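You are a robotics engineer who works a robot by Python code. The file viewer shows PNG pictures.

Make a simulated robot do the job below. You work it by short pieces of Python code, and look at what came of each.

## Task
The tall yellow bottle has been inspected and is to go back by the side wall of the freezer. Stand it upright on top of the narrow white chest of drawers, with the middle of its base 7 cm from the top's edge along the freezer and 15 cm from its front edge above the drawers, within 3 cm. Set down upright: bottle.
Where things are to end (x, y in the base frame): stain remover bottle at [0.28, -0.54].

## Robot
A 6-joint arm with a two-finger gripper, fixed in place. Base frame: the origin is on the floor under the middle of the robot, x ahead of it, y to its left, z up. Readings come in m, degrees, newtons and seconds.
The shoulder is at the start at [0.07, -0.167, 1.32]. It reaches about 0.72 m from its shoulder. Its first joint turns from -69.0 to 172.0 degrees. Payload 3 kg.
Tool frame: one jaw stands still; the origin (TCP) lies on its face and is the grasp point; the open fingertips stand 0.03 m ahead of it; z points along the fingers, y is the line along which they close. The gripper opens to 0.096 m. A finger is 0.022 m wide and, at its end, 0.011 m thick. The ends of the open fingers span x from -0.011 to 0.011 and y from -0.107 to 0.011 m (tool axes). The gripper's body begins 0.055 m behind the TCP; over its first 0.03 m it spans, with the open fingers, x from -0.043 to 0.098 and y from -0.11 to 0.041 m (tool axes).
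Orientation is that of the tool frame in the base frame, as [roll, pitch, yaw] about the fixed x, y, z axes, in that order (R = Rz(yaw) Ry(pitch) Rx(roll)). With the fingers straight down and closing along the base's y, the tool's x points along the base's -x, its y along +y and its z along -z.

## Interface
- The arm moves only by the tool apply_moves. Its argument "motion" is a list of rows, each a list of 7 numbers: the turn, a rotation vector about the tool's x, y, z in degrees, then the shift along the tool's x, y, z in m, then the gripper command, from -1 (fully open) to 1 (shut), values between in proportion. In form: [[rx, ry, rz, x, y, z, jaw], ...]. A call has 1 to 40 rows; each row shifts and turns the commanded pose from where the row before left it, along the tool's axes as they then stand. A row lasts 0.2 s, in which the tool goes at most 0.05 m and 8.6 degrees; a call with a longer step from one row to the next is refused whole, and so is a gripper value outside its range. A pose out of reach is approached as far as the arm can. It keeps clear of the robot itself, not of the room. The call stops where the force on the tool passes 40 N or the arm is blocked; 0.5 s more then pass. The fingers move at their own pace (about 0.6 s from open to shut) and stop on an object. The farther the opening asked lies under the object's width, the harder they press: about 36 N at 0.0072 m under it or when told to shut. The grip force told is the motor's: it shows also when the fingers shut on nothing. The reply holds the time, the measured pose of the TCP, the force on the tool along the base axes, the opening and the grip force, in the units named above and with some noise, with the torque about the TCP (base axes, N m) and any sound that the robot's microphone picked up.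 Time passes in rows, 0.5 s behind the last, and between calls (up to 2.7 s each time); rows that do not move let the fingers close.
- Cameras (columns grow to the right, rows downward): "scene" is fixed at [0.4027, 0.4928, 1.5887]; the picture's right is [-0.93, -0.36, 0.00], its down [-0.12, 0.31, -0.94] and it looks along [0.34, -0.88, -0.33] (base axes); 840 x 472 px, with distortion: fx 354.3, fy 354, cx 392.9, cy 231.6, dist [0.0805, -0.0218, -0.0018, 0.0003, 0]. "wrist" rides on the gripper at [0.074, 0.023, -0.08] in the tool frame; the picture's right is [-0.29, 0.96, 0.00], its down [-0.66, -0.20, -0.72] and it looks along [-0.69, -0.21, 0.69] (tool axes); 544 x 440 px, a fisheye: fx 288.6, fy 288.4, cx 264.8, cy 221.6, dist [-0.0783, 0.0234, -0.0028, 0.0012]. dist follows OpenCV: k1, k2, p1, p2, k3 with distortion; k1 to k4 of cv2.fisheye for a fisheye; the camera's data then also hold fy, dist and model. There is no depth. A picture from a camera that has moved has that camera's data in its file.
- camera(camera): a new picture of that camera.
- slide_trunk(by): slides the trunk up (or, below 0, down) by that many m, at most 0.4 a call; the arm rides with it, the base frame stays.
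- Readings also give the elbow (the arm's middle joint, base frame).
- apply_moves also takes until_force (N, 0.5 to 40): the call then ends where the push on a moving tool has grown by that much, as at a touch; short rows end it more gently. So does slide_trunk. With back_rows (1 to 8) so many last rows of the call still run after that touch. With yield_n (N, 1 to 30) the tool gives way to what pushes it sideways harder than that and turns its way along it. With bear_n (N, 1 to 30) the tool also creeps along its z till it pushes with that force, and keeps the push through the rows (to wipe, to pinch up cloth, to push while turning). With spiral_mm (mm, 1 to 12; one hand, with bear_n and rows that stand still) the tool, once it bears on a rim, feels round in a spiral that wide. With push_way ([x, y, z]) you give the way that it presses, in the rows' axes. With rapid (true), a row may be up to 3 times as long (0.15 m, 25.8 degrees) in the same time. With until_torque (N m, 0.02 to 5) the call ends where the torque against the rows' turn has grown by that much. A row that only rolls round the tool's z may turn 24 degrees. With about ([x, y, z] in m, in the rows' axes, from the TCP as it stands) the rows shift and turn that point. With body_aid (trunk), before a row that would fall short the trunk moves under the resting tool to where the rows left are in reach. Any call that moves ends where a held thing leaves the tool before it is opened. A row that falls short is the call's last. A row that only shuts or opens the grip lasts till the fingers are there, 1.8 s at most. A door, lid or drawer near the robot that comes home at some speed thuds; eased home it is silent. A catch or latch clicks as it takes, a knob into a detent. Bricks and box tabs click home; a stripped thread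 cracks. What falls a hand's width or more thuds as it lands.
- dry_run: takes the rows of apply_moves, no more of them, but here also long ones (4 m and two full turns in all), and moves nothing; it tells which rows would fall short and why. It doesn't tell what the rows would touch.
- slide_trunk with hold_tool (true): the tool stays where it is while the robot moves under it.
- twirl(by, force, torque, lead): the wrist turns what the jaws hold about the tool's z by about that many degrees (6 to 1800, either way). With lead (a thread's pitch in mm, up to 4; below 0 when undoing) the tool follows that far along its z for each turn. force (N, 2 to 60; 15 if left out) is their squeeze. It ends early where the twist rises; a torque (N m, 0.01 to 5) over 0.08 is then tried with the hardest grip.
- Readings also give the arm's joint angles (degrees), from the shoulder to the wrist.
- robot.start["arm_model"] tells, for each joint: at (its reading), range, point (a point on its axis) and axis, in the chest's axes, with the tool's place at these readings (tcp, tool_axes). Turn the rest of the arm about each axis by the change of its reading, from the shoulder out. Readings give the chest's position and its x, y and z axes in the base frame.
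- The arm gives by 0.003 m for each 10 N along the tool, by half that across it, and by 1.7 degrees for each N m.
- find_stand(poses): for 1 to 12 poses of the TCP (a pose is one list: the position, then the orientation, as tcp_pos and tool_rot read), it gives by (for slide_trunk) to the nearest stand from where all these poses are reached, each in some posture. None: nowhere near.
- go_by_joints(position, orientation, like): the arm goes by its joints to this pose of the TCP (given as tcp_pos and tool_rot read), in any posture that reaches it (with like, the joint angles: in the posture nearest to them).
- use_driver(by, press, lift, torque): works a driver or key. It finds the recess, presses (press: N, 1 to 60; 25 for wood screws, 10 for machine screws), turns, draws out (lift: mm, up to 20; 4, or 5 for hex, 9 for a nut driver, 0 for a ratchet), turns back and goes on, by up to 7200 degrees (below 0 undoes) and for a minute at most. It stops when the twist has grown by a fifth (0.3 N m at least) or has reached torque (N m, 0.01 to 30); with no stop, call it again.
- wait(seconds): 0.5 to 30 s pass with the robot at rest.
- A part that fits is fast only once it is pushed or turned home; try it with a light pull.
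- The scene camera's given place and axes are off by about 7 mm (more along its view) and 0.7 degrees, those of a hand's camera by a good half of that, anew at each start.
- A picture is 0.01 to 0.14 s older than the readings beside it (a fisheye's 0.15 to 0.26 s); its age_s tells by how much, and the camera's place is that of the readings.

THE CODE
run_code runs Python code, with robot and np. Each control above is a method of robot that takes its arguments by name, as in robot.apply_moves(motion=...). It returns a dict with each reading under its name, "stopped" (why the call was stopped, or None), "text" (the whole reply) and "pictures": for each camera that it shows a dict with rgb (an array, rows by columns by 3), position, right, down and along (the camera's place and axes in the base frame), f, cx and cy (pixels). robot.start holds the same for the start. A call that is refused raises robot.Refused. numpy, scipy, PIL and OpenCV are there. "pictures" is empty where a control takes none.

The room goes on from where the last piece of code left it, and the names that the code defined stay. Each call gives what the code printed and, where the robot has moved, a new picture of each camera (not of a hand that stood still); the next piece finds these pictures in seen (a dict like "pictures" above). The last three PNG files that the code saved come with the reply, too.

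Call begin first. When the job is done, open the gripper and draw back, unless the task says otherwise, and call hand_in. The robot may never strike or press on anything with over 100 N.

Request:
begin()

```text
The code runs in /workdir/runs/start0.
clock: 0.0
tcp_pos: [0.355, -0.2451, 1.3147]
tool_rot: [179.9, 0.0, 180.0]
contact_force: [0.4, 0.2, -0.6]
ft_torque: [0.02, 0.0, 0.03]
finger_gap: 0.0959
gripper_force: 0.1
joint angles: [-1.2, 144.6, 0.0, 103.4, -36.3, 77.9, -172.1]
elbow: [0.1028, -0.3209, 1.5331]
trunk travel left (down, up): [-0.897, 0.043]
chest position: [0.0013, -0.0029, 1.3237]
chest axes: [[1.0, 0.0, -0.0002], [0.0, 1.0, 0.0021], [0.0002, -0.0021, 1.0]]
at 0 s; pictures: scene, wrist
```

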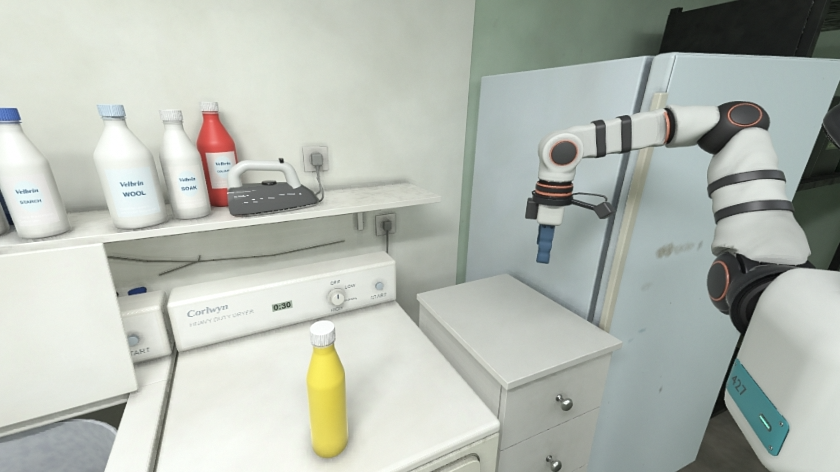

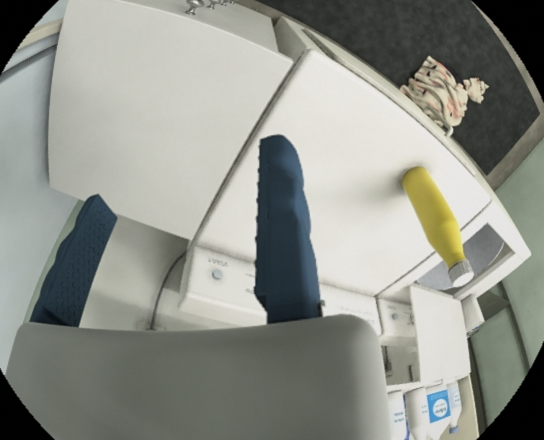

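```python
import cv2, json
from PIL import Image
st=robot.start
for k,v in st.items():
    if k!='pictures': print(k,':',v)
for c,p in st['pictures'].items():
    print(c,{k:(v if k!='rgb' else v.shape) for k,v in p.items()})
Image.fromarray(st['pictures']['scene']['rgb']).resize((1680,944),Image.LANCZOS).save('s0.png')
Image.fromarray(st['pictures']['wrist']['rgb']).resize((1088,880),Image.LANCZOS).save('w0.png')
```

```text
stopped : None
text : clock: 0.0
tcp_pos: [0.355, -0.2451, 1.3147]
tool_rot: [179.9, 0.0, 180.0]
contact_force: [0.4, 0.2, -0.6]
ft_torque: [0.02, 0.0, 0.03]
finger_gap: 0.0959
gripper_force: 0.1
joint angles: [-1.2, 144.6, 0.0, 103.4, -36.3, 77.9, -172.1]
elbow: [0.1028, -0.3209, 1.5331]
trunk travel left (down, up): [-0.897, 0.043]
chest position: [0.0013, -0.0029, 1.3237]
chest axes: [[1.0, 0.0, -0.0002], [0.0, 1.0, 0.0021], [0.0002, -0.0021, 1.0]]
clock : 0.0
tcp_pos : [0.355, -0.2451, 1.3147]
tool_rot : [179.9, 0.0, 180.0]
contact_force : [0.4, 0.2, -0.6]
ft_torque : [0.02, 0.0, 0.03]
finger_gap : 0.0959
gripper_force : 0.1
joint angles : [-1.2, 144.6, 0.0, 103.4, -36.3, 77.9, -172.1]
elbow : [0.1028, -0.3209, 1.5331]
trunk travel left (down, up) : [-0.897, 0.043]
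chest position : [0.0013, -0.0029, 1.3237]
chest axes : [[1.0, 0.0, -0.0002], [0.0, 1.0, 0.0021], [0.0002, -0.0021, 1.0]]
arm_model : {'at': [-1.22, 144.65, 0.0, 103.37, -36.32, 77.9, -172.07], 'range': [[-66.0, 170.0], [-23.0, 147.0], [0.0, 0.0], [2.0, 144.0], [-164.0, 164.0], [-115.0, 115.0], [-172.0, 172.0]], 'point': [[0.0697, -0.0998, -0.0048], [0.0697, -0.1641, -0.0047], [0.071, -0.2096, 0.0597], [0.1017, -0.3156, 0.2092], [0.1896, -0.3199, 0.2134], [0.354, -0.2398, 0.1761], [0.3541, -0.2399, 0.1211]], 'axis': [[0.0, -1.0, 0.0021], [-0.9998, 0.0, 0.021], [0.0, 0.0, 0.0], [0.0121, 0.8169, 0.5767], [0.9687, 0.1333, -0.2092], [-0.137, 0.9906, -0.003], [0.0008, -0.003, -1.0]], 'slides': [False, False, False, False, False, False, False], 'tcp': [0.3542, -0.2403, -0.0139], 'tool_axes': [[-1.0, 0.0009, -0.0008], [0.0009, 1.0, -0.003], [0.0008, -0.003, -1.0]]}
scene {'position': array([0.4027, 0.4928, 1.5887]), 'right': array([-0.9332, -0.3594,  0.    ]), 'down': array([-0.1194,  0.3101, -0.9432]), 'along': array([ 0.339 , -0.8801, -0.3323]), 'f': 354.3, 'cx': 392.9, 'cy': 231.6, 'fy': 354.0, 'dist': array([ 0.0805, -0.0218, -0.0018,  0.0003,  0.    ]), 'model': 'radial', 'age_s': 0.038, 'rgb': (472, 840, 3)}
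wrist {'position': array([ 0.2801, -0.2234,  1.3937]), 'right': array([0.2928, 0.9562, 0.002 ]), 'down': array([ 0.6611, -0.2039,  0.722 ]), 'along': array([ 0.6908, -0.2101, -0.6918]), 'f': 288.6, 'cx': 264.8, 'cy': 221.6, 'fy': 288.4, 'dist': array([-0.0783,  0.0234, -0.0028,  0.0012]), 'model': 'fisheye', 'age_s': 0.199, 'rgb': (440, 544, 3)}
at 0 s; pictures: s0.png, w0.png
```

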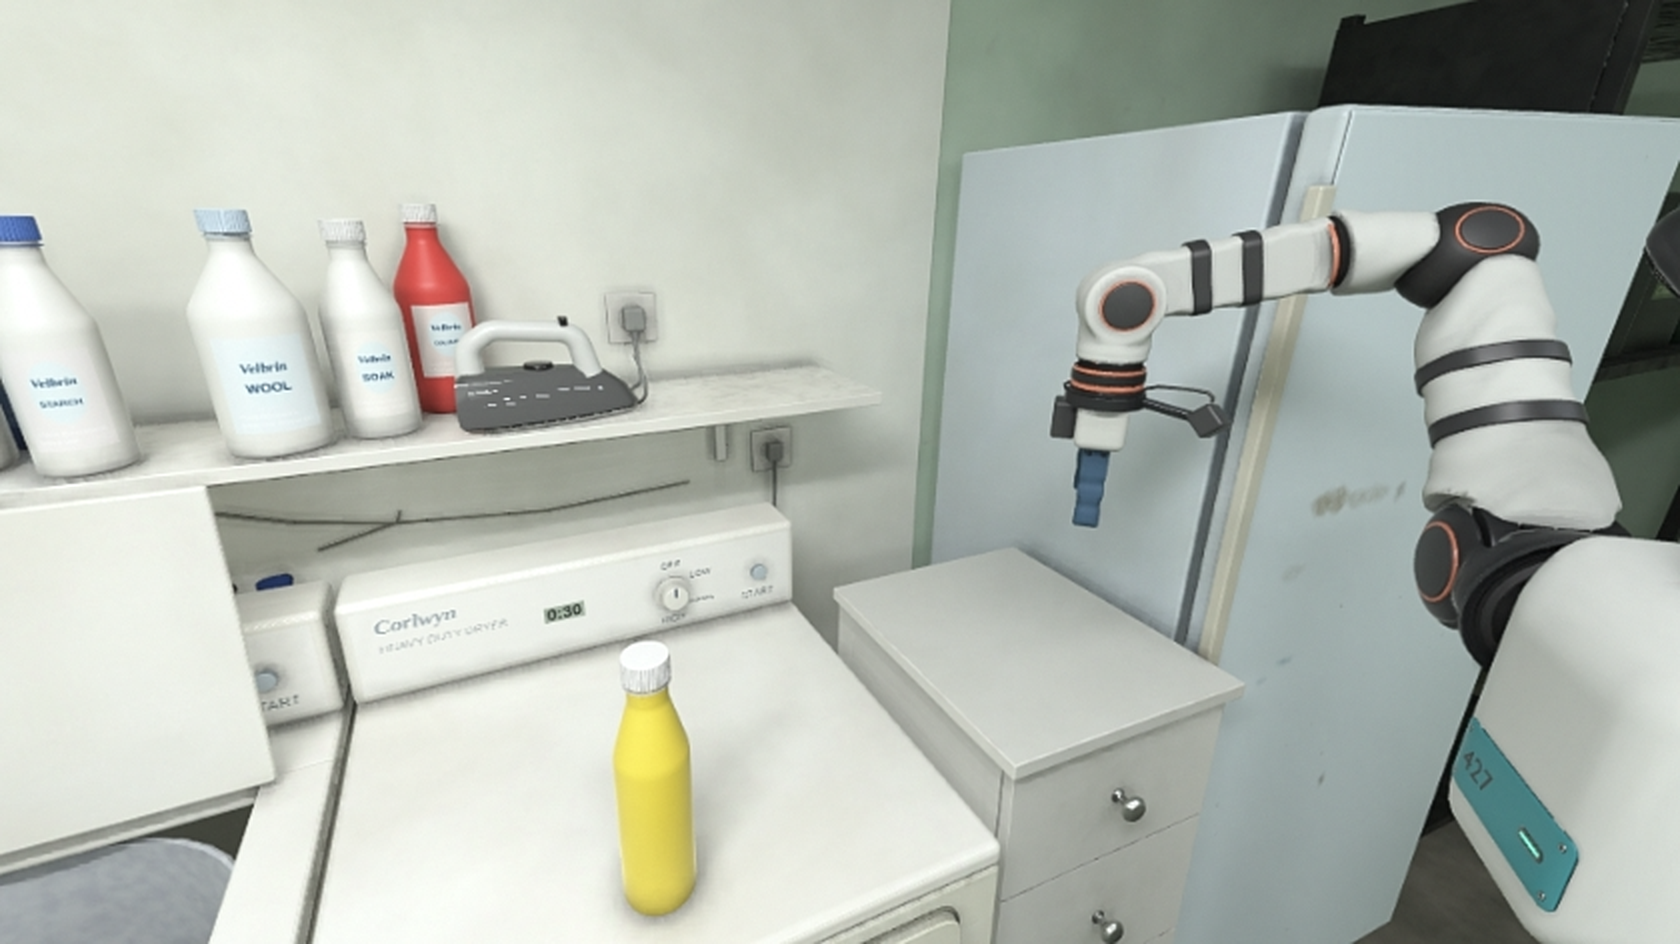

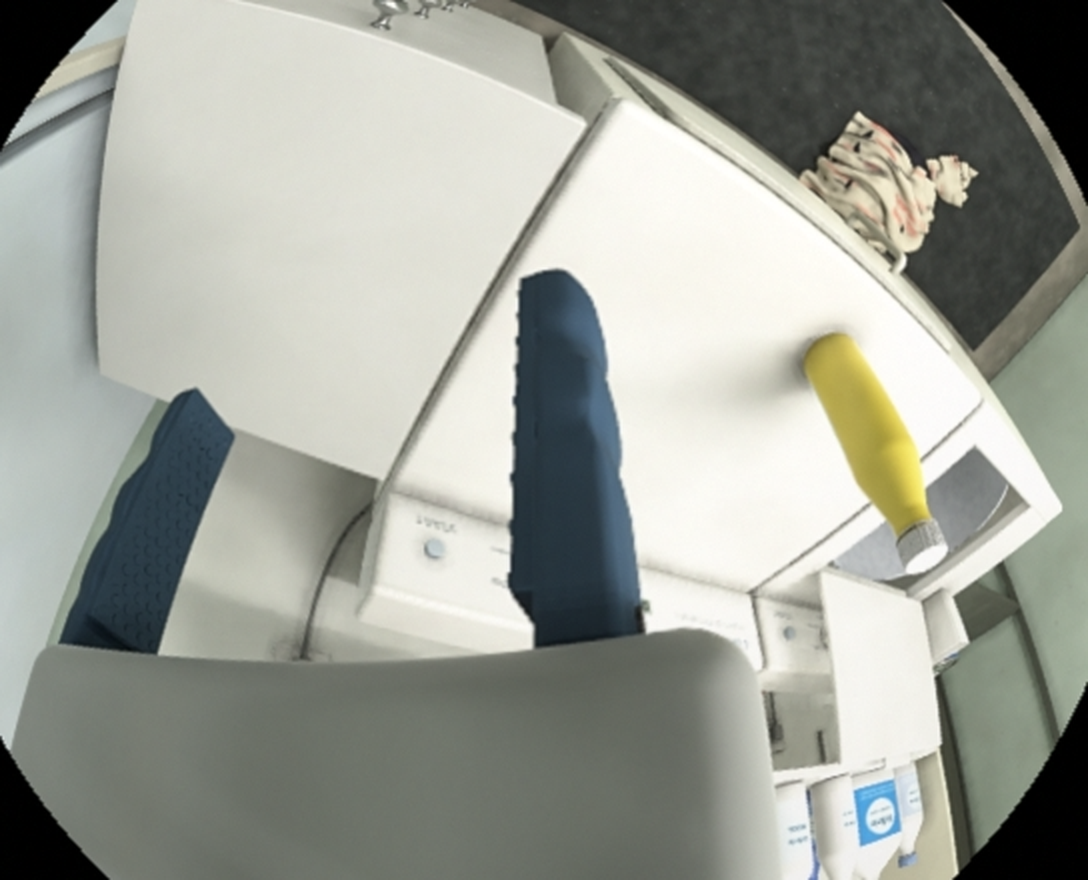

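```python
from scipy.spatial.transform import Rotation as Rot
np.set_printoptions(precision=4,suppress=True)
def Kof(p): return np.array([[p['f'],0,p['cx']],[0,p['fy'],p['cy']],[0,0,1.]])
def Rof(p): return np.array([p['right'],p['down'],p['along']]).T
def ray(p,uv):
    pts=np.array(uv,float).reshape(-1,1,2)
    if p['model']=='fisheye': n=cv2.fisheye.undistortPoints(pts,Kof(p),np.array(p['dist'],float))
    else: n=cv2.undistortPoints(pts,Kof(p),np.array(p['dist'],float))
    n=n.reshape(2); d=Rof(p)@np.array([n[0],n[1],1]); return np.array(p['position']),d/np.linalg.norm(d)
def proj(p,X):
    X=np.array(X,float).reshape(-1,3); Xc=(X-p['position'])@Rof(p)
    if p['model']=='fisheye':
        r=np.hypot(Xc[:,0],Xc[:,1]); th=np.arctan2(r,Xc[:,2]); k=p['dist']
        td=th*(1+k[0]*th**2+k[1]*th**4+k[2]*th**6+k[3]*th**8)
        return np.stack([p['cx']+p['f']*td*Xc[:,0]/r,p['cy']+p['fy']*td*Xc[:,1]/r],1)
    uv,_=cv2.projectPoints(Xc.reshape(-1,1,3),np.zeros(3),np.zeros(3),Kof(p),np.array(p['dist'],float)); return uv.reshape(-1,2)
def tri(rays):
    A=np.zeros((3,3));b=np.zeros(3)
    for o,d in rays:
        M=np.eye(3)-np.outer(d,d);A+=M;b+=M@o
    X=np.linalg.solve(A,b)
    return X,[float(np.linalg.norm(np.cross(X-o,d))) for o,d in rays]
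def onz(p,uv,z):
    o,d=ray(p,uv); return o+d*(z-o[2])/d[2]
S0=st['pictures']['scene'];W0=st['pictures']['wrist']
def h(u,v,s=2): return ((u+.5)/s-.5,(v+.5)/s-.5)
for n,a,b in [('FL',(1015,770),(585,122)),('BR',(1014,548),(101,372)),('BL',(835,590),(380,480)),('cap',(645,655),(927,558)),('base',(659,885),(828,358)),('startbtn',(759,571),(434,549)),('dryerFR',(997,848),(618,99)),('knob',(1132,808),(388,3))]:
    print(n,tri([ray(S0,h(*a)),ray(W0,h(*b))]))
```

```text
FL (array([ 0.3911, -0.2152,  0.9842]), [0.00607445985870626, 0.006074459858706209])
BR (array([ 0.4342, -0.7916,  0.9875]), [0.007893426175323648, 0.007893426175323657])
BL (array([ 0.7078, -0.536 ,  0.9785]), [0.004666977438485461, 0.004666977438485269])
cap (array([0.7296, 0.0084, 1.1939]), [0.0038875677047567224, 0.003887567704756552])
base (array([0.7315, 0.006 , 0.9112]), [0.004280524570902751, 0.004280524570902833])
startbtn (array([ 0.845 , -0.5278,  0.9902]), [0.006708731735003275, 0.006708731735003196])
dryerFR (array([ 0.3992, -0.1804,  0.902 ]), [0.007940829901083742, 0.007940829901083803])
knob (array([ 0.2481, -0.3391,  0.8716]), [0.007873532847301398, 0.007873532847301318])
at 0 s; pictures: none, as the robot has not moved
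```

```python
def vline(pairs):
    # each: (pic, uv) on one vertical line -> xy
    A=[];b=[]
    for p,uv in pairs:
        o,d=ray(p,uv); n=np.array([-d[1],d[0]]);n/=np.linalg.norm(n);A.append(n);b.append(n@o[:2])
    x=np.linalg.lstsq(np.array(A),np.array(b),rcond=None)[0]; return x,np.array(A)@x-b
print('door gap',vline([(S0,h(1295,130)),(S0,h(1182,635)),(W0,h(5,157)),(W0,h(110,94))]))
print('handle',vline([(S0,h(1320,190)),(S0,h(1210,650)),(W0,h(45,80)),(W0,h(120,50))]))
for n,uv in [('FL',(1015,770)),('BR',(1014,548)),('BL',(835,590)),('FR',(1245,686))]: print(n,onz(S0,h(*uv),0.985))
for n,uv in [('FL',(585,122)),('BR',(101,372)),('BL',(380,480)),('R',(128,20)),('R',(100,200)),('F',(240,2))]: print(n,onz(W0,h(*uv),0.985))
am=st['arm_model']
AT=np.array(am['at']);PT=np.array(am['point']);AX=np.array(am['axis']);RG=np.array(am['range'])
TCP0=np.array(am['tcp']);TA=np.array(am['tool_axes']).T
def fk(q,chest):
    R=np.eye(3);t=np.zeros(3);pts=[]
    for i in range(7):
        pts.append(R@PT[i]+t)
        if i==2: continue
        a=AX[i]/np.linalg.norm(AX[i]);Ri=Rot.from_rotvec(a*np.radians(q[i]-AT[i])).as_matrix()
        t=R@(PT[i]-Ri@PT[i])+t;R=R@Ri
    C=np.array(st['chest axes']).T
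    return C@(R@TCP0+t)+chest,C@R@TA,np.array(pts)@C.T+chest
CH0=np.array(st['chest position'])
print(fk(st['joint angles'],CH0))
im=Image.fromarray(S0['rgb']).crop((280,300,380,472)).resize((800,1376),Image.BICUBIC);im.save('b.png')
```

```text
door gap (array([ 0.2188, -0.4448]), array([-0.0006,  0.0008, -0.0016,  0.0013]))
handle (array([ 0.179 , -0.4741]), array([-0.0005,  0.0005, -0.0003,  0.0003]))
FL [ 0.3969 -0.2172  0.985 ]
BR [ 0.4403 -0.8102  0.985 ]
BL [ 0.709  -0.5324  0.985 ]
FR [ 0.1281 -0.4918  0.985 ]
FL [ 0.3848 -0.214   0.985 ]
BR [ 0.4276 -0.786   0.985 ]
BL [ 0.6949 -0.527   0.985 ]
R [ 0.1382 -0.5074  0.985 ]
R [ 0.265  -0.6284  0.985 ]
F [ 0.1899 -0.412   0.985 ]
(array([ 0.3554, -0.243 ,  1.3092]), array([[-1.    ,  0.0002,  0.0005],
       [ 0.0002,  1.    ,  0.0003],
       [-0.0005,  0.0003, -1.    ]]), array([[ 0.071 , -0.1027,  1.3187],
       [ 0.071 , -0.167 ,  1.3186],
       [ 0.0723, -0.2127,  1.3829],
       [ 0.103 , -0.3191,  1.5321],
       [ 0.1909, -0.3234,  1.5363],
       [ 0.3552, -0.2432,  1.4992],
       [ 0.3553, -0.2431,  1.4442]]))
at 0 s; pictures: b.png
```

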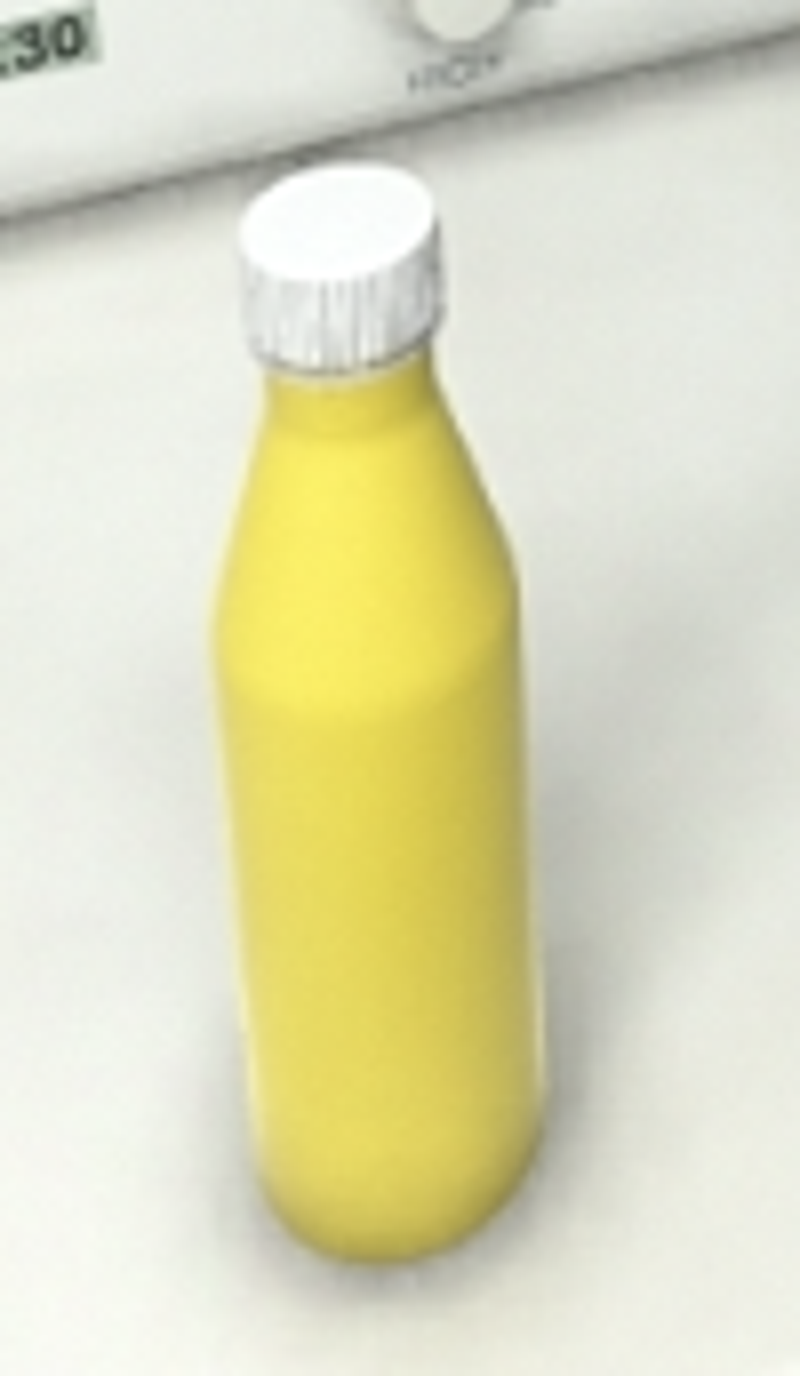

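```python
from scipy.optimize import least_squares
IDX=[0,1,3,4,5,6]
def ik(P,R,chest,q0):
    def f(x):
        q=np.zeros(7);q[IDX]=x;p,r,_=fk(q,chest)
        return np.r_[(p-P),0.2*Rot.from_matrix(R.T@r).as_rotvec()]
    x0=np.clip(np.array(q0,float)[IDX],RG[IDX,0]+.01,RG[IDX,1]-.01)
    s=least_squares(f,x0,bounds=(RG[IDX,0],RG[IDX,1]),x_scale=50,max_nfev=60)
    q=np.zeros(7);q[IDX]=s.x;return q,np.linalg.norm(s.fun)
rng=np.random.default_rng(0)
def allik(P,R,chest,n=14):
    out=[]
    for i in range(n):
        q,e=ik(P,R,chest,rng.uniform(RG[:,0],RG[:,1]))
        if e<1e-3 and all(np.abs(q-o).max()>3 for o in out): out.append(q)
    return out
def side(yaw,pitch=0,up=1):
    y=np.radians(yaw);p=np.radians(pitch)
    z=np.array([np.cos(y)*np.cos(p),np.sin(y)*np.cos(p),-np.sin(p)])
    Y=up*np.array([np.sin(y),-np.cos(y),0]);X=np.cross(Y,z)
    return np.array([X,Y,z]).T
def rpy(R): return Rot.from_matrix(R).as_euler('xyz',degrees=True)
U=np.array([0.70,-0.714]);U/=np.linalg.norm(U);V=np.array([-U[1],U[0]]);FR=np.array([0.123,-0.485])
def uv_(p): return np.array([(p[:2]-FR)@U,(p[:2]-FR)@V,p[2]])
B=np.array([0.73,0.007]);G=np.array([0.278,-0.538])
import time;t=time.time()
for name,c,z,yaws in [('pick',B,1.05,[15]),('place',G,1.125,[-50,-70])]:
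  for yaw in yaws:
    for pitch in [0,15]:
      for cz in [1.05,1.15,1.25,1.35]:
        R=side(yaw,pitch);P=np.r_[c,z]+R[:,1]*0.035
        ch=np.r_[CH0[:2],cz]
        for q in allik(P,R,ch,8):
            _,_,pts=fk(q,ch);print(name,yaw,pitch,cz,q.round(0),'elbow',pts[3].round(2),uv_(pts[3]).round(2),'wr',uv_(pts[5]).round(2))
print(time.time()-t)
```

```text
pick 15 0 1.05 [  63.   -5.    0.   49. -155.   25.  -26.] elbow [ 0.32 -0.14  0.95] [-0.11  0.38  0.95] wr [0.01 0.6  1.05]
pick 15 0 1.15 [  55.  -10.    0.   35. -100.    7.  -86.] elbow [ 0.3  -0.12  1.02] [-0.14  0.38  1.02] wr [0.01 0.6  1.05]
pick 15 0 1.25 [ 53. -14.   0.  38.  49.  -4. 122.] elbow [ 0.29 -0.1   1.11] [-0.16  0.39  1.11] wr [0.01 0.6  1.05]
pick 15 0 1.25 [ 69.  -5.   0.   4. 146. -19.  31.] elbow [ 0.33 -0.15  1.18] [-0.1   0.38  1.18] wr [0.01 0.6  1.05]
pick 15 15 1.15 [  60.   -5.    0.   45. -161.   32.  -21.] elbow [ 0.31 -0.14  1.04] [-0.11  0.37  1.04] wr [0.01 0.6  1.1 ]
pick 15 15 1.25 [  58.   -8.    0.   19. -114.    8.  -72.] elbow [ 0.31 -0.13  1.13] [-0.12  0.38  1.13] wr [0.01 0.6  1.1 ]
30.90457773208618
at 0 s; pictures: none, as the robot has not moved
```

```python
CAX=np.array(st['chest axes']).T
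AXN=np.array([a/np.linalg.norm(a) if np.linalg.norm(a)>0 else a for a in AX])
def skew(a): return np.array([[0,-a[2],a[1]],[a[2],0,-a[0]],[-a[1],a[0],0]])
KS=[skew(a) for a in AXN];KS2=[k@k for k in KS];I3=np.eye(3)
TA=Rot.from_matrix(TA).as_matrix()
def fk2(q,chest):
    R=CAX.copy();t=np.array(chest,float);pts=np.zeros((7,3));ax=np.zeros((7,3))
    for i in range(7):
        pts[i]=R@PT[i]+t;ax[i]=R@AXN[i]
        if i==2: continue
        a=np.radians(q[i]-AT[i]);Ri=I3+np.sin(a)*KS[i]+(1-np.cos(a))*KS2[i]
        t=R@(PT[i]-Ri@PT[i])+t;R=R@Ri
    return R@TCP0+t,R@TA,pts,ax
def logR(M):
    return cv2.Rodrigues(M)[0].ravel()
def ik(P,R,chest,q0,it=60):
    q=np.clip(np.array(q0,float),RG[:,0],RG[:,1])
    for k in range(it):
        p,r,pts,ax=fk2(q,chest)
        e=np.r_[P-p,0.2*logR(R@r.T)];n=np.linalg.norm(e)
        if n<1e-5: break
        J=np.vstack([np.cross(ax[IDX],p-pts[IDX]).T,0.2*ax[IDX].T])
        dq=np.degrees(J.T@np.linalg.solve(J@J.T+(0.02*n+1e-7)*np.eye(6)*0.3,e))
        m=np.abs(dq).max()
        if m>30: dq*=30/m
        q[IDX]+=dq;q=np.clip(q,RG[:,0],RG[:,1])
    return q,n
t=time.time()
for yaw in [-30,-45,-60,-75,-90]:
    for pitch in [0,20]:
      for cz in [1.05,1.2,1.35]:
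        R=side(yaw,pitch);P=np.r_[G,1.125]+R[:,1]*0.035
        ch=np.r_[CH0[:2],cz]
        for q in allik(P,R,ch,12):
            _,_,pts,_=fk2(q,ch);print(yaw,pitch,cz,q.round(0),'elbow',pts[3].round(2),uv_(pts[3]).round(2),'wr',uv_(pts[5]).round(2))
print(time.time()-t)
```

```text
-90 0 1.35 [ -61.   86.    0.  114.   -4. -114.  -31.] elbow [ 0.07 -0.43  1.31] [-0.08  0.    1.31] wr [-0.01  0.18  1.12]
-90 0 1.35 [ -61.  119.    0.  108. -150.  106.  160.] elbow [ 0.2  -0.4   1.38] [-0.01  0.11  1.38] wr [-0.01  0.18  1.13]
-90 0 1.35 [ -43.   61.    0.  108.  -31. -106.  -56.] elbow [ 0.   -0.4   1.23] [-0.15 -0.02  1.23] wr [-0.01  0.18  1.12]
13.82795262336731
at 0 s; pictures: none, as the robot has not moved
```

```python
def bfk(Q,chest):
    N=len(Q);R=np.tile(CAX,(N,1,1));t=np.broadcast_to(np.array(chest,float),(N,3)).copy();pts=np.zeros((N,7,3));ax=np.zeros((N,7,3))
    for i in range(7):
        pts[:,i]=R@PT[i]+t;ax[:,i]=R@AXN[i]
        if i==2: continue
        a=np.radians(Q[:,i]-AT[i])[:,None,None];Ri=I3+np.sin(a)*KS[i]+(1-np.cos(a))*KS2[i]
        t=np.einsum('nij,nj->ni',R,PT[i]-Ri@PT[i])+t;R=R@Ri
    return R@TCP0+t,R@TA,pts,ax
def bik(P,R,chest,Q,it=50):
    Q=Q.copy()
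    for k in range(it):
        p,r,pts,ax=bfk(Q,chest)
        e=np.c_[P-p,0.2*Rot.from_matrix(R@r.transpose(0,2,1)).as_rotvec()];n=np.linalg.norm(e,axis=1)
        J=np.concatenate([np.cross(ax[:,IDX],p[:,None]-pts[:,IDX]),0.2*ax[:,IDX]],2).transpose(0,2,1)
        A=J@J.transpose(0,2,1)+(0.006*n+1e-7)[:,None,None]*np.eye(6)
        dq=np.degrees((J.transpose(0,2,1)@np.linalg.solve(A,e[:,:,None]))[:,:,0])
        m=np.abs(dq).max(1);dq*=np.minimum(1,30/np.maximum(m,1e-9))[:,None]
        Q[:,IDX]+=dq;Q=np.clip(Q,RG[:,0],RG[:,1])
    return Q,n
def search(cases,n=24):
    P=np.repeat([c[0] for c in cases],n,0);R=np.repeat([c[1] for c in cases],n,0);C=np.repeat([np.r_[CH0[:2],c[2]] for c in cases],n,0)
    Q,e=bik(P,R,C,rng.uniform(RG[:,0],RG[:,1],(len(P),7)))
    res=[]
    for i in range(len(cases)):
        out=[]
        for q,ee in zip(Q[i*n:(i+1)*n],e[i*n:(i+1)*n]):
            if ee<5e-4 and all(np.abs(q-o).max()>4 for o in out): out.append(q)
        res.append(out)
    return res
t=time.time()
keys=[(yaw,pitch,cz) for pitch in [0,15,30] for yaw in [-60,-75,-90,-105,-120] for cz in [1.06,1.16,1.26,1.36]]
cases=[(np.r_[G,1.135]+side(y,p)[:,1]*0.035,side(y,p),cz) for y,p,cz in keys]
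for k,c,out in zip(keys,cases,search(cases)):
    for q in out:
        _,_,pts,_=fk2(q,np.r_[CH0[:2],c[2]]);print(k,q.round(0),'elbow',uv_(pts[3]).round(2),'fore',uv_(pts[4]).round(2),'wr',uv_(pts[5]).round(2))
print(time.time()-t)
```

```text
(-90, 0, 1.36) [ -43.   61.    0.  108.  -31. -106.  -56.] elbow [-0.15 -0.02  1.24] fore [-0.1   0.02  1.18] wr [-0.01  0.18  1.13]
(-90, 0, 1.36) [ -61.  119.    0.  108. -150.  106.  160.] elbow [-0.01  0.11  1.39] fore [0.02 0.14 1.32] wr [-0.01  0.18  1.14]
(-105, 0, 1.36) [ -20.   43.    0.   98.  -43. -110.  -74.] elbow [-0.16  0.03  1.17] fore [-0.1   0.08  1.12] wr [0.02 0.22 1.13]
(-105, 15, 1.36) [ -45.  113.    0.  105. -135.  100.  147.] elbow [-0.03  0.08  1.41] fore [0.02 0.12 1.35] wr [0.02 0.21 1.18]
(-105, 15, 1.36) [ -30.   94.    0.  109. -154.  112.  131.] elbow [-0.05  0.02  1.36] fore [-0.    0.08  1.31] wr [0.02 0.21 1.18]
(-120, 15, 1.36) [ -53.  113.    0.  115.   60. -108.  -10.] elbow [-0.02  0.09  1.39] fore [0.01 0.13 1.32] wr [0.06 0.24 1.18]
(-120, 15, 1.36) [ -57.  129.    0.   90. -108.   93.  152.] elbow [-0.01  0.15  1.42] fore [0.05 0.18 1.36] wr [0.06 0.24 1.18]
(-120, 30, 1.36) [ -17.   90.    0.   99. -139.  113.  127.] elbow [-0.06  0.02  1.35] fore [0.01 0.07 1.32] wr [0.07 0.22 1.23]
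(-120, 30, 1.36) [ -33.  108.    0.   96. -120.   98.  139.] elbow [-0.04  0.06  1.41] fore [0.03 0.1  1.36] wr [0.07 0.22 1.23]
1.6830921173095703
at 0 s; pictures: none, as the robot has not moved
```

```python
def margin(q): return np.minimum(q[IDX]-RG[IDX,0],RG[IDX,1]-q[IDX]).min()
t=time.time()
for back in [0,0.08]:
  print('back',back)
  keys=[(pitch,hh,yaw) for pitch in [0,10,20,30] for hh in [0.09,0.13,0.17] for yaw in [-50,-60,-70,-80,-90,-100,-110,-120]]
  cases=[(np.r_[G,0.985+hh]+side(y,p)[:,1]*0.035-back*side(y,p)[:,2],side(y,p),1.36) for p,hh,y in keys]
  for k,c,out in zip(keys,cases,search(cases,40)):
    for q in out:
        if q[5]>0: continue
        _,_,pts,_=fk2(q,np.r_[CH0[:2],c[2]]);print(k,q.round(0),'m',round(margin(q)),'elbow',uv_(pts[3]).round(2),'wr',uv_(pts[5]).round(2))
print(time.time()-t)
```

```text
0.08  1.13] wr [0.03 0.23 1.07]
(0, 0.09, -120) [  -2.   29.    0.   72.  -53. -110.  -71.] m 5 elbow [-0.16  0.11  1.12] wr [0.06 0.25 1.07]
(0, 0.13, -80) [ -56.   69.    0.  107.  -29. -100.  -42.] m 10 elbow [-0.13 -0.03  1.28] wr [-0.03  0.15  1.11]
(0, 0.13, -80) [ -64.   80.    0.  109.  -19. -104.  -32.] m 2 elbow [-0.1  -0.02  1.31] wr [-0.03  0.15  1.11]
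(0, 0.13, -90) [ -36.   51.    0.  102.  -40. -100.  -61.] m 15 elbow [-0.17 -0.01  1.21] wr [-0.01  0.18  1.11]
(0, 0.13, -100) [ -24.   42.    0.   97.  -45. -104.  -70.] m 11 elbow [-0.18  0.02  1.17] wr [0.01 0.21 1.11]
(0, 0.13, -110) [ -14.   37.    0.   90.  -48. -109.  -75.] m 6 elbow [-0.17  0.06  1.14] wr [0.03 0.23 1.11]
(0, 0.13, -120) [  -4.   33.    0.   81.  -50. -114.  -77.] m 1 elbow [-0.15  0.09  1.13] wr [0.06 0.25 1.11]
(0, 0.17, -100) [ -30.   54.    0.  106.  -34. -112.  -69.] m 3 elbow [-0.15 -0.    1.21] wr [0.01 0.21 1.15]
(0, 0.17, -110) [ -16.   44.    0.   98.  -42. -115.  -79.] m 0 elbow [-0.15  0.04  1.17] wr [0.03 0.23 1.15]
(0, 0.17, -120) [ -64.  124.    0.  111.   67. -112.   -3.] m 2 elbow [-0.01  0.14  1.4 ] wr [0.06 0.25 1.15]
(10, 0.09, -80) [-50.  61.   0. 105. -29. -89. -48.] m 16 elbow [-0.16 -0.03  1.25] wr [-0.03  0.15  1.11]
(10, 0.09, -90) [-35.  48.   0. 102. -34. -94. -62.] m 21 elbow [-0.18 -0.01  1.19] wr [-0.01  0.18  1.11]
(10, 0.09, -100) [ -24.   40.    0.   96.  -37. -100.  -69.] m 15 elbow [-0.18  0.03  1.16] wr [0.01 0.21 1.11]
(10, 0.09, -110) [ -13.   35.    0.   89.  -40. -106.  -72.] m 9 elbow [-0.17  0.06  1.14] wr [0.03 0.23 1.11]
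(10, 0.09, -120) [  -4.   32.    0.   81.  -41. -112.  -73.] m 3 elbow [-0.16  0.1   1.13] wr [0.06 0.24 1.11]
(10, 0.13, -100) [ -29.   51.    0.  106.  -27. -108.  -67.] m 7 elbow [-0.16  0.    1.2 ] wr [0.01 0.21 1.15]
(10, 0.13, -100) [ -60.   96.    0.  117.   21. -112.  -21.] m 3 elbow [-0.05  0.03  1.34] wr [0.01 0.21 1.15]
(10, 0.13, -110) [ -63.  112.    0.  115.   47. -108.   -7.] m 3 elbow [-0.02  0.09  1.38] wr [0.03 0.23 1.15]
(10, 0.13, -110) [ -16.   42.    0.   98.  -34. -113.  -75.] m 2 elbow [-0.16  0.04  1.16] wr [0.03 0.23 1.15]
(10, 0.13, -120) [ -65.  125.    0.  110.   69. -100.   -2.] m 1 elbow [-0.01  0.14  1.39] wr [0.06 0.24 1.15]
(10, 0.17, -120) [ -53.  113.    0.  115.   60. -113.  -10.] m 2 elbow [-0.02  0.09  1.4 ] wr [0.06 0.24 1.19]
(20, 0.09, -100) [ -29.   50.    0.  105.  -19. -103.  -64.] m 12 elbow [-0.16  0.    1.19] wr [0.01 0.2  1.14]
(20, 0.09, -100) [ -62.   98.    0.  115.   26. -100.  -18.] m 4 elbow [-0.05  0.03  1.35] wr [0.01 0.2  1.14]
(20, 0.09, -110) [ -17.   41.    0.   98.  -24. -109.  -70.] m 6 elbow [-0.16  0.04  1.16] wr [0.04 0.22 1.14]
(20, 0.09, -110) [-65. 112.   0. 113.  48. -96.  -7.] m 1 elbow [-0.02  0.09  1.37] wr [0.04 0.22 1.14]
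(20, 0.09, -120) [  -7.   37.    0.   90.  -28. -115.  -72.] m 0 elbow [-0.15  0.08  1.14] wr [0.06 0.24 1.14]
(20, 0.13, -110) [ -48.   94.    0.  117.   34. -111.  -24.] m 4 elbow [-0.05  0.02  1.35] wr [0.04 0.22 1.18]
(20, 0.13, -120) [ -54.  113.    0.  114.   60. -102.  -10.] m 12 elbow [-0.02  0.09  1.39] wr [0.06 0.24 1.18]
(30, 0.09, -110) [ -24.   54.    0.  107.   -1. -111.  -60.] m 4 elbow [-0.14  0.01  1.2 ] wr [0.04 0.21 1.17]
(30, 0.09, -110) [-50.  93.   0. 115.  37. -99. -23.] m 16 elbow [-0.06  0.02  1.34] wr [0.04 0.21 1.17]
(30, 0.09, -120) [-56. 111.   0. 112.  60. -91. -11.] m 10 elbow [-0.02  0.08  1.38] wr [0.07 0.22 1.17]
(30, 0.13, -120) [ -38.   92.    0.  116.   47. -110.  -25.] m 5 elbow [-0.06  0.02  1.34] wr [0.07 0.22 1.21]
back 0.08
(0, 0.09, -70) [-52.  41.   0. 107. -62. -85. -51.] m 14 elbow [-0.24 -0.04  1.21] wr [-0.11  0.15  1.07]
(0, 0.09, -80) [-39.  31.   0. 104. -64. -88. -63.] m 27 elbow [-0.25  0.    1.16] wr [-0.1   0.2   1.07]
(0, 0.09, -90) [-27.  24.   0.  99. -66. -94. -71.] m 21 elbow [-0.25  0.05  1.13] wr [-0.07  0.24  1.07]
(0, 0.09, -100) [ -16.   20.    0.   92.  -68. -100.  -75.] m 15 elbow [-0.23  0.09  1.11] wr [-0.04  0.27  1.07]
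(0, 0.09, -110) [  -5.   18.    0.   82.  -68. -107.  -76.] m 8 elbow [-0.2   0.13  1.1 ] wr [-0.    0.3   1.07]
(0, 0.09, -120) [   6.   17.    0.   69.  -66. -113.  -75.] m 2 elbow [-0.17  0.17  1.11] wr [0.04 0.32 1.07]
(0, 0.13, -70) [ -64.   60.    0.  118.  -48. -100.  -45.] m 2 elbow [-0.18 -0.05  1.27] wr [-0.11  0.15  1.11]
(0, 0.13, -80) [-44.  40.   0. 114. -57. -96. -66.] m 19 elbow [-0.23 -0.02  1.19] wr [-0.1   0.2   1.11]
(0, 0.13, -90) [-30.  29.   0. 109. -62. -99. -77.] m 16 elbow [-0.23  0.03  1.14] wr [-0.07  0.24  1.11]
(0, 0.13, -100) [ -17.   24.    0.  101.  -65. -104.  -82.] m 11 elbow [-0.22  0.08  1.12] wr [-0.04  0.27  1.11]
(0, 0.13, -110) [  -6.   21.    0.   90.  -67. -110.  -84.] m 5 elbow [-0.19  0.12  1.11] wr [-0.    0.3   1.11]
(0, 0.17, -80) [ -54.   59.    0.  125.  -42. -111.  -58.] m 4 elbow [-0.17 -0.04  1.25] wr [-0.1   0.2   1.15]
(0, 0.17, -90) [ -31.   37.    0.  117.  -56. -106.  -81.] m 9 elbow [-0.21  0.01  1.16] wr [-0.07  0.24  1.15]
(0, 0.17, -100) [ -17.   29.    0.  108.  -62. -109.  -89.] m 6 elbow [-0.2   0.07  1.13] wr [-0.04  0.27  1.15]
(0, 0.17, -110) [  -5.   25.    0.   98.  -66. -113.  -92.] m 2 elbow [-0.18  0.11  1.11] wr [-0.    0.3   1.15]
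(0, 0.17, -110) [ -66.  143.    0.  123.   79. -107.    9.] m 0 elbow [-0.01  0.22  1.42] wr [-0.    0.3   1.15]
(10, 0.09, -80) [-45.  41.   0. 117. -47. -94. -66.] m 21 elbow [-0.23 -0.02  1.19] wr [-0.09  0.2   1.12]
(10, 0.09, -90) [-30.  29.   0. 111. -52. -98. -77.] m 17 elbow [-0.23  0.03  1.14] wr [-0.07  0.23  1.12]
(10, 0.09, -100) [ -17.   23.    0.  103.  -56. -104.  -82.] m 11 elbow [-0.22  0.08  1.12] wr [-0.04  0.27  1.12]
(10, 0.09, -110) [  -6.   21.    0.   93.  -58. -110.  -83.] m 5 elbow [-0.2   0.12  1.11] wr [0.   0.3  1.12]
(10, 0.13, -90) [ -32.   37.    0.  120.  -46. -106.  -79.] m 9 elbow [-0.21  0.01  1.16] wr [-0.07  0.23  1.16]
(10, 0.13, -100) [ -17.   28.    0.  111.  -53. -109.  -88.] m 6 elbow [-0.2   0.07  1.13] wr [-0.04  0.27  1.16]
(10, 0.13, -100) [ -63.  122.    0.  131.   51. -114.    4.] m 1 elbow [-0.01  0.13  1.39] wr [-0.04  0.27  1.16]
(10, 0.13, -110) [ -64.  140.    0.  124.   75. -100.    8.] m 2 elbow [-0.01  0.2   1.42] wr [-0.    0.3   1.16]
(10, 0.13, -110) [  -5.   24.    0.  100.  -57. -114.  -90.] m 1 elbow [-0.18  0.11  1.11] wr [0.   0.3  1.16]
(10, 0.17, -110) [ -53.  131.    0.  129.   71. -110.    2.] m 5 elbow [-0.01  0.16  1.44] wr [-0.   0.3  1.2]
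(10, 0.17, -120) [-57. 145.   0. 118.  89. -98.  -0.] m 2 elbow [-0.02  0.22  1.45] wr [0.04 0.32 1.2 ]
(20, 0.09, -90) [ -34.   42.    0.  122.  -32. -106.  -74.] m 9 elbow [-0.2   0.    1.18] wr [-0.06  0.23  1.17]
(20, 0.09, -90) [ -60.   90.    0.  132.   11. -114.  -24.] m 1 elbow [-0.07  0.01  1.33] wr [-0.06  0.23  1.17]
(20, 0.09, -100) [ -61.  114.    0.  130.   44. -108.   -2.] m 5 elbow [-0.02  0.09  1.38] wr [-0.03  0.26  1.17]
(20, 0.09, -100) [ -18.   31.    0.  113.  -40. -111.  -84.] m 4 elbow [-0.2   0.06  1.13] wr [-0.03  0.26  1.17]
(20, 0.09, -110) [-62. 133.   0. 124.  68. -94.   5.] m 4 elbow [-0.01  0.17  1.42] wr [0.01 0.29 1.17]
(20, 0.09, -120) [-64. 144.   0. 114.  87. -85.   2.] m 2 elbow [-0.01  0.22  1.42] wr [0.04 0.31 1.17]
(20, 0.13, -110) [ -50.  123.    0.  129.   64. -105.   -2.] m 10 elbow [-0.02  0.12  1.42] wr [0.01 0.29 1.21]
(20, 0.13, -120) [-54. 139.   0. 119.  85. -93.  -1.] m 8 elbow [-0.02  0.19  1.45] wr [0.04 0.31 1.21]
(20, 0.17, -120) [ -44.  133.    0.  123.   83. -101.   -5.] m 14 elbow [-0.03  0.16  1.46] wr [0.04 0.31 1.25]
(30, 0.09, -110) [ -47.  111.    0.  128.   56. -103.  -10.] m 12 elbow [-0.03  0.07  1.4 ] wr [0.01 0.27 1.21]
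(30, 0.09, -120) [-52. 130.   0. 120.  78. -88.  -4.] m 14 elbow [-0.02  0.15  1.44] wr [0.05 0.29 1.21]
(30, 0.13, -120) [-41. 122.   0. 124.  77. -99.  -9.] m 16 elbow [-0.03  0.11  1.44] wr [0.05 0.29 1.25]
(30, 0.17, -120) [ -30.  116.    0.  126.   75. -110.  -14.] m 5 elbow [-0.04  0.08  1.44] wr [0.05 0.29 1.29]
6.186142921447754
at 0 s; pictures: none, as the robot has not moved
```

```python
def onv(p,uv,v):
    o,d=ray(p,uv);s=(v-(o[:2]-FR)@V)/(d[:2]@V);return o+s*d
for n,px in [('back top',(963,154)),('body front top',(1297,112)),('door top',(1350,105)),('handle top',(1322,188)),('handle low',(1212,650)),('gap low',(1182,635))]:
    print(n,[uv_(onv(S0,h(*px),v)).round(3) for v in (-0.005,-0.03)])
for n,px in [('gap',(5,157)),('gap',(110,94)),('handle',(45,80)),('handle',(120,50))]:
    print('w',n,[uv_(onv(W0,h(*px),v)).round(3) for v in (-0.005,-0.03)])
print('door far bottom',uv_(onz(S0,h(1390,920),0.05)), 'door top far',uv_(onz(S0,h(1678,120),1.65)))
for back in [0,0.10]:
  print('back',back)
  keys=[(yaw,cz) for yaw in [15,5,-5,-15,-25] for cz in [1.08,1.14,1.2,1.25]]
  cases=[(np.r_[B,1.025]+side(y)[:,1]*0.035-back*side(y)[:,2],side(y),cz) for y,cz in keys]
  for k,c,out in zip(keys,cases,search(cases,40)):
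    for q in out:
        _,_,pts,_=fk2(q,np.r_[CH0[:2],c[2]]);print(k,q.round(0),'m',round(margin(q)),'elbow',uv_(pts[3]).round(2),'wr',uv_(pts[5]).round(2))
```

```text
back top [array([ 0.719, -0.005,  1.686]), array([ 0.753, -0.03 ,  1.689])]
body front top [array([ 0.112, -0.005,  1.683]), array([ 0.129, -0.03 ,  1.686])]
door top [array([ 0.058, -0.005,  1.683]), array([ 0.074, -0.03 ,  1.686])]
handle top [array([ 0.064, -0.005,  1.603]), array([ 0.08 , -0.03 ,  1.604])]
handle low [array([ 0.062, -0.005,  1.006]), array([ 0.078, -0.03 ,  0.99 ])]
gap low [array([ 0.107, -0.005,  1.003]), array([ 0.124, -0.03 ,  0.986])]
w gap [array([ 0.1  , -0.005,  1.118]), array([ 0.115, -0.03 ,  1.095])]
w gap [array([ 0.095, -0.005,  0.986]), array([ 0.109, -0.03 ,  0.952])]
w handle [array([ 0.055, -0.005,  1.08 ]), array([ 0.066, -0.03 ,  1.053])]
w handle [array([ 0.054, -0.005,  0.985]), array([ 0.065, -0.03 ,  0.951])]
door far bottom [ 0.1073 -0.8644  0.05  ] door top far [-0.1403 -0.1294  1.65  ]
back 0
(15, 1.08) [  58.   -6.    0.   45. -142.   16.  -40.] m 17 elbow [-0.12  0.37  0.96] wr [0.01 0.6  1.02]
(15, 1.14) [ 53. -18.   0.  48.   0. -12. 169.] m 3 elbow [-0.17  0.4   1.01] wr [0.01 0.6  1.03]
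(15, 1.14) [  54.  -13.    0.   33.  -74.    4. -113.] m 10 elbow [-0.15  0.39  1.01] wr [0.01 0.6  1.02]
(15, 1.2) [ 53. -17.   0.  40.  21.  -4. 149.] m 6 elbow [-0.17  0.39  1.06] wr [0.01 0.6  1.03]
(5, 1.08) [  56.  -21.    0.   45.  -51.  -16. -142.] m 2 elbow [-0.18  0.41  0.96] wr [-0.02  0.61  1.03]
(5, 1.14) [  52.  -14.    0.   37. -106.   -6.  -83.] m 9 elbow [-0.16  0.38  1.  ] wr [-0.02  0.61  1.02]
(5, 1.2) [ 50.  -8.   0.  44. 161.   4.  14.] m 3 elbow [-0.14  0.37  1.05] wr [-0.02  0.61  1.02]
(5, 1.25) [ 53. -16.   0.  34.  69.   8. 101.] m 7 elbow [-0.16  0.39  1.12] wr [-0.02  0.61  1.03]
(5, 1.25) [ 58. -18.   0.  22.  45.  14. 127.] m 5 elbow [-0.16  0.4   1.14] wr [-0.02  0.61  1.03]
(-5, 1.08) [  56.  -22.    0.   40.  -82.  -23. -111.] m 1 elbow [-0.18  0.41  0.96] wr [-0.05  0.63  1.02]
(-5, 1.08) [ 54. -15.   0.  64. 145.  30.  22.] m 8 elbow [-0.16  0.39  0.95] wr [-0.05  0.63  1.02]
(-5, 1.14) [  53.  -18.    0.   34. -106.  -20.  -84.] m 5 elbow [-0.17  0.4   1.  ] wr [-0.05  0.63  1.02]
(-5, 1.14) [ 49. -15.   0.  60. 136.  24.  31.] m 8 elbow [-0.16  0.38  0.99] wr [-0.05  0.63  1.02]
(-5, 1.2) [ 48. -16.   0.  52. 115.  18.  53.] m 7 elbow [-0.17  0.38  1.05] wr [-0.05  0.63  1.02]
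(-5, 1.2) [  54.  -14.    0.   22. -134.  -22.  -52.] m 9 elbow [-0.15  0.39  1.07] wr [-0.05  0.63  1.02]
(-15, 1.08) [ 56. -21.   0.  62. 121.  38.  39.] m 2 elbow [-0.18  0.41  0.96] wr [-0.07  0.65  1.02]
(-15, 1.14) [ 52. -21.   0.  57. 110.  33.  51.] m 2 elbow [-0.18  0.4   1.01] wr [-0.07  0.65  1.02]
(-15, 1.14) [  57.  -20.    0.   25. -110.  -34.  -79.] m 3 elbow [-0.17  0.41  1.02] wr [-0.07  0.65  1.02]
(-15, 1.2) [ 53. -22.   0.  43.  90.  32.  75.] m 1 elbow [-0.18  0.4   1.07] wr [-0.07  0.65  1.03]
back 0.1
(15, 1.08) [  35.   -3.    0.   91. -158.   38.  -20.] m 6 elbow [-0.15  0.32  0.88] wr [-0.04  0.51  1.02]
(15, 1.14) [  29.   -3.    0.   85. -150.   27.  -30.] m 14 elbow [-0.17  0.3   0.92] wr [-0.04  0.51  1.02]
(15, 1.2) [  24.   -6.    0.   73. -125.   15.  -60.] m 17 elbow [-0.19  0.3   0.97] wr [-0.04  0.51  1.02]
(15, 1.2) [ 24. -22.   0.  88.  13. -26. 148.] m 1 elbow [-0.25  0.34  0.98] wr [-0.04  0.51  1.03]
(15, 1.25) [ 22. -19.   0.  82.  24. -18. 139.] m 4 elbow [-0.24  0.33  1.02] wr [-0.04  0.51  1.03]
(15, 1.25) [  23.  -12.    0.   62.  -77.   10. -115.] m 11 elbow [-0.22  0.31  1.02] wr [-0.04  0.51  1.02]
(-5, 1.2) [ 20. -22.   0.  90. 143.  20.  14.] m 1 elbow [-0.26  0.33  0.97] wr [-0.12  0.56  1.02]
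(-5, 1.25) [  21.  -20.    0.   62. -131.  -16.  -68.] m 3 elbow [-0.25  0.33  1.02] wr [-0.12  0.56  1.02]
(-5, 1.25) [ 18. -21.   0.  84. 129.  14.  29.] m 2 elbow [-0.26  0.33  1.02] wr [-0.12  0.56  1.02]
at 0 s; pictures: none, as the robot has not moved
```

```python
def jinfo(q):
    p,r,pts,ax=fk2(q,CH0);J=np.vstack([np.cross(ax[IDX],p-pts[IDX]).T,0.2*ax[IDX].T])
    return np.sign(np.linalg.det(J))*np.linalg.svd(J)[1][-1]
print('place',jinfo(np.array([-36,51,0,102,-40,-100,-61.])),'start',jinfo(np.array(st['joint angles'])))
for back in [0,0.07]:
  print('back',back)
  keys=[(yaw,cz) for yaw in [35,25,15,10,5,0,-5] for cz in [1.0,1.1,1.16,1.22]]
  cases=[(np.r_[B,1.025]+side(y)[:,1]*0.035-back*side(y)[:,2],side(y),cz) for y,cz in keys]
  for k,c,out in zip(keys,cases,search(cases,50)):
    for q in out:
        if q[4]>30: continue
        _,_,pts,_=fk2(q,np.r_[CH0[:2],c[2]]);print(k,q.round(0),'m',round(margin(q)),'s',round(jinfo(q),4),'elbow',uv_(pts[3]).round(2))
```

```text
place -0.04469362162709522 start -0.09047045794373874
back 0
(35, 1.0) [ 83.  -4.   0.   9. -93.  31. -87.] m 7 s 0.0109 elbow [-0.09  0.39  0.99]
(25, 1.0) [ 69. -14.   0.  53.  20. -35. 158.] m 9 s -0.0568 elbow [-0.14  0.41  0.93]
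(25, 1.0) [  71.   -4.    0.   34. -125.   27.  -54.] m 19 s 0.0278 elbow [-0.1   0.38  0.94]
(25, 1.1) [ 61.  -7.   0.  29. -94.  19. -89.] m 16 s 0.0198 elbow [-0.12  0.38  0.99]
(25, 1.16) [  61.  -10.    0.   18.  -60.   18. -126.] m 13 s 0.0166 elbow [-0.13  0.39  1.05]
(15, 1.0) [  66.   -5.    0.   49. -157.   28.  -22.] m 7 s 0.0387 elbow [-0.1   0.38  0.92]
(15, 1.1) [  56.   -7.    0.   41. -131.   12.  -52.] m 16 s 0.0122 elbow [-0.12  0.37  0.97]
(15, 1.1) [ 55. -19.   0.  52.  -3. -18. 172.] m 0 s -0.0311 elbow [-0.17  0.4   0.98]
(15, 1.16) [ 53. -18.   0.  45.   3.  -9. 166.] m 5 s -0.0164 elbow [-0.17  0.4   1.03]
(15, 1.16) [  54.  -16.    0.   33.  -47.    3. -143.] m 7 s 0.0088 elbow [-0.16  0.39  1.03]
(10, 1.0) [  65.  -21.    0.   52.  -20.  -28. -171.] m 1 s -0.0403 elbow [-0.17  0.42  0.92]
(10, 1.1) [  55.   -7.    0.   50. -163.   16.  -20.] m 1 s 0.0226 elbow [-0.13  0.37  0.97]
(10, 1.1) [  55.  -20.    0.   47.  -29.  -14. -163.] m 3 s -0.0159 elbow [-0.18  0.4   0.98]
(5, 1.0) [  65.  -23.    0.   49.  -35.  -27. -157.] m 0 s -0.0345 elbow [-0.17  0.42  0.92]
(5, 1.1) [  54.  -20.    0.   42.  -62.  -12. -130.] m 3 s -0.0124 elbow [-0.17  0.4   0.97]
(5, 1.16) [  51.  -11.    0.   36. -130.   -4.  -57.] m 12 s -0.0111 elbow [-0.15  0.38  1.02]
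(0, 1.1) [  54.  -20.    0.   41.  -80.  -16. -112.] m 3 s -0.0187 elbow [-0.17  0.4   0.97]
(0, 1.16) [  51.  -14.    0.   34. -118.  -12.  -70.] m 9 s -0.0193 elbow [-0.16  0.38  1.02]
(0, 1.22) [  55.  -10.    0.   19. -153.  -18.  -32.] m 11 s -0.02 elbow [-0.14  0.38  1.09]
(-5, 1.1) [  55.  -20.    0.   39.  -89.  -21. -103.] m 3 s -0.0262 elbow [-0.18  0.4   0.97]
(-5, 1.16) [  52.  -16.    0.   31. -115.  -20.  -73.] m 7 s -0.0263 elbow [-0.16  0.39  1.02]
(-5, 1.22) [  60.  -12.    0.    8. -145.  -28.  -39.] m 6 s -0.006 elbow [-0.14  0.39  1.11]
back 0.07
(35, 1.0) [  60.    4.    0.   56. -118.   45.  -51.] m 27 s 0.0538 elbow [-0.08  0.34  0.89]
(35, 1.1) [  49.    3.    0.   53. -104.   38.  -70.] m 26 s 0.0462 elbow [-0.1   0.33  0.94]
(35, 1.16) [ 45.   1.   0.  46. -91.  36. -88.] m 24 s 0.0426 elbow [-0.12  0.33  0.99]
(35, 1.22) [  45.   -1.    0.   35.  -75.   35. -109.] m 22 s 0.0381 elbow [-0.13  0.34  1.05]
(25, 1.0) [  55.    2.    0.   71. -139.   43.  -31.] m 25 s 0.0564 elbow [-0.1   0.34  0.87]
(25, 1.0) [ 54. -15.   0.  84.  16. -52. 161.] m 8 s -0.083 elbow [-0.16  0.39  0.87]
(25, 1.1) [ 41. -14.   0.  84.  23. -42. 151.] m 9 s -0.0707 elbow [-0.18  0.37  0.92]
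(25, 1.1) [  43.    0.    0.   67. -125.   31.  -50.] m 23 s 0.0392 elbow [-0.12  0.33  0.92]
(25, 1.16) [  38.   -2.    0.   59. -108.   25.  -72.] m 21 s 0.0308 elbow [-0.14  0.32  0.96]
(25, 1.22) [  36.   -6.    0.   49.  -82.   22. -103.] m 17 s 0.0297 elbow [-0.16  0.33  1.02]
(15, 1.0) [  51.   -3.    0.   82. -162.   45.  -15.] m 2 s 0.068 elbow [-0.12  0.35  0.85]
(15, 1.1) [  38.   -4.    0.   78. -154.   30.  -26.] m 10 s 0.0441 elbow [-0.15  0.33  0.91]
(15, 1.16) [  33.   -5.    0.   70. -139.   19.  -44.] m 18 s 0.0225 elbow [-0.16  0.32  0.95]
(15, 1.16) [ 33. -22.   0.  81.   6. -26. 156.] m 1 s -0.0505 elbow [-0.22  0.36  0.96]
(15, 1.22) [  31.  -12.    0.   56.  -85.    9. -106.] m 11 s 0.013 elbow [-0.19  0.33  1.01]
(15, 1.22) [ 30. -19.   0.  74.  16. -18. 148.] m 4 s -0.0365 elbow [-0.22  0.35  1.01]
(10, 1.16) [  32.   -7.    0.   76. -161.   19.  -24.] m 3 s 0.03 elbow [-0.17  0.32  0.95]
(10, 1.22) [  29.  -18.    0.   59.  -66.    1. -129.] m 5 s 0.0058 elbow [-0.22  0.35  1.01]
(5, 1.22) [  28.  -13.    0.   60. -126.   -1.  -65.] m 10 s -0.0084 elbow [-0.2   0.33  1.  ]
(0, 1.22) [  28.  -17.    0.   58. -119.   -9.  -75.] m 6 s -0.0188 elbow [-0.22  0.34  1.01]
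(-5, 1.22) [  29.  -20.    0.   56. -120.  -17.  -77.] m 3 s -0.0295 elbow [-0.23  0.35  1.01]
at 0 s; pictures: none, as the robot has not moved
```

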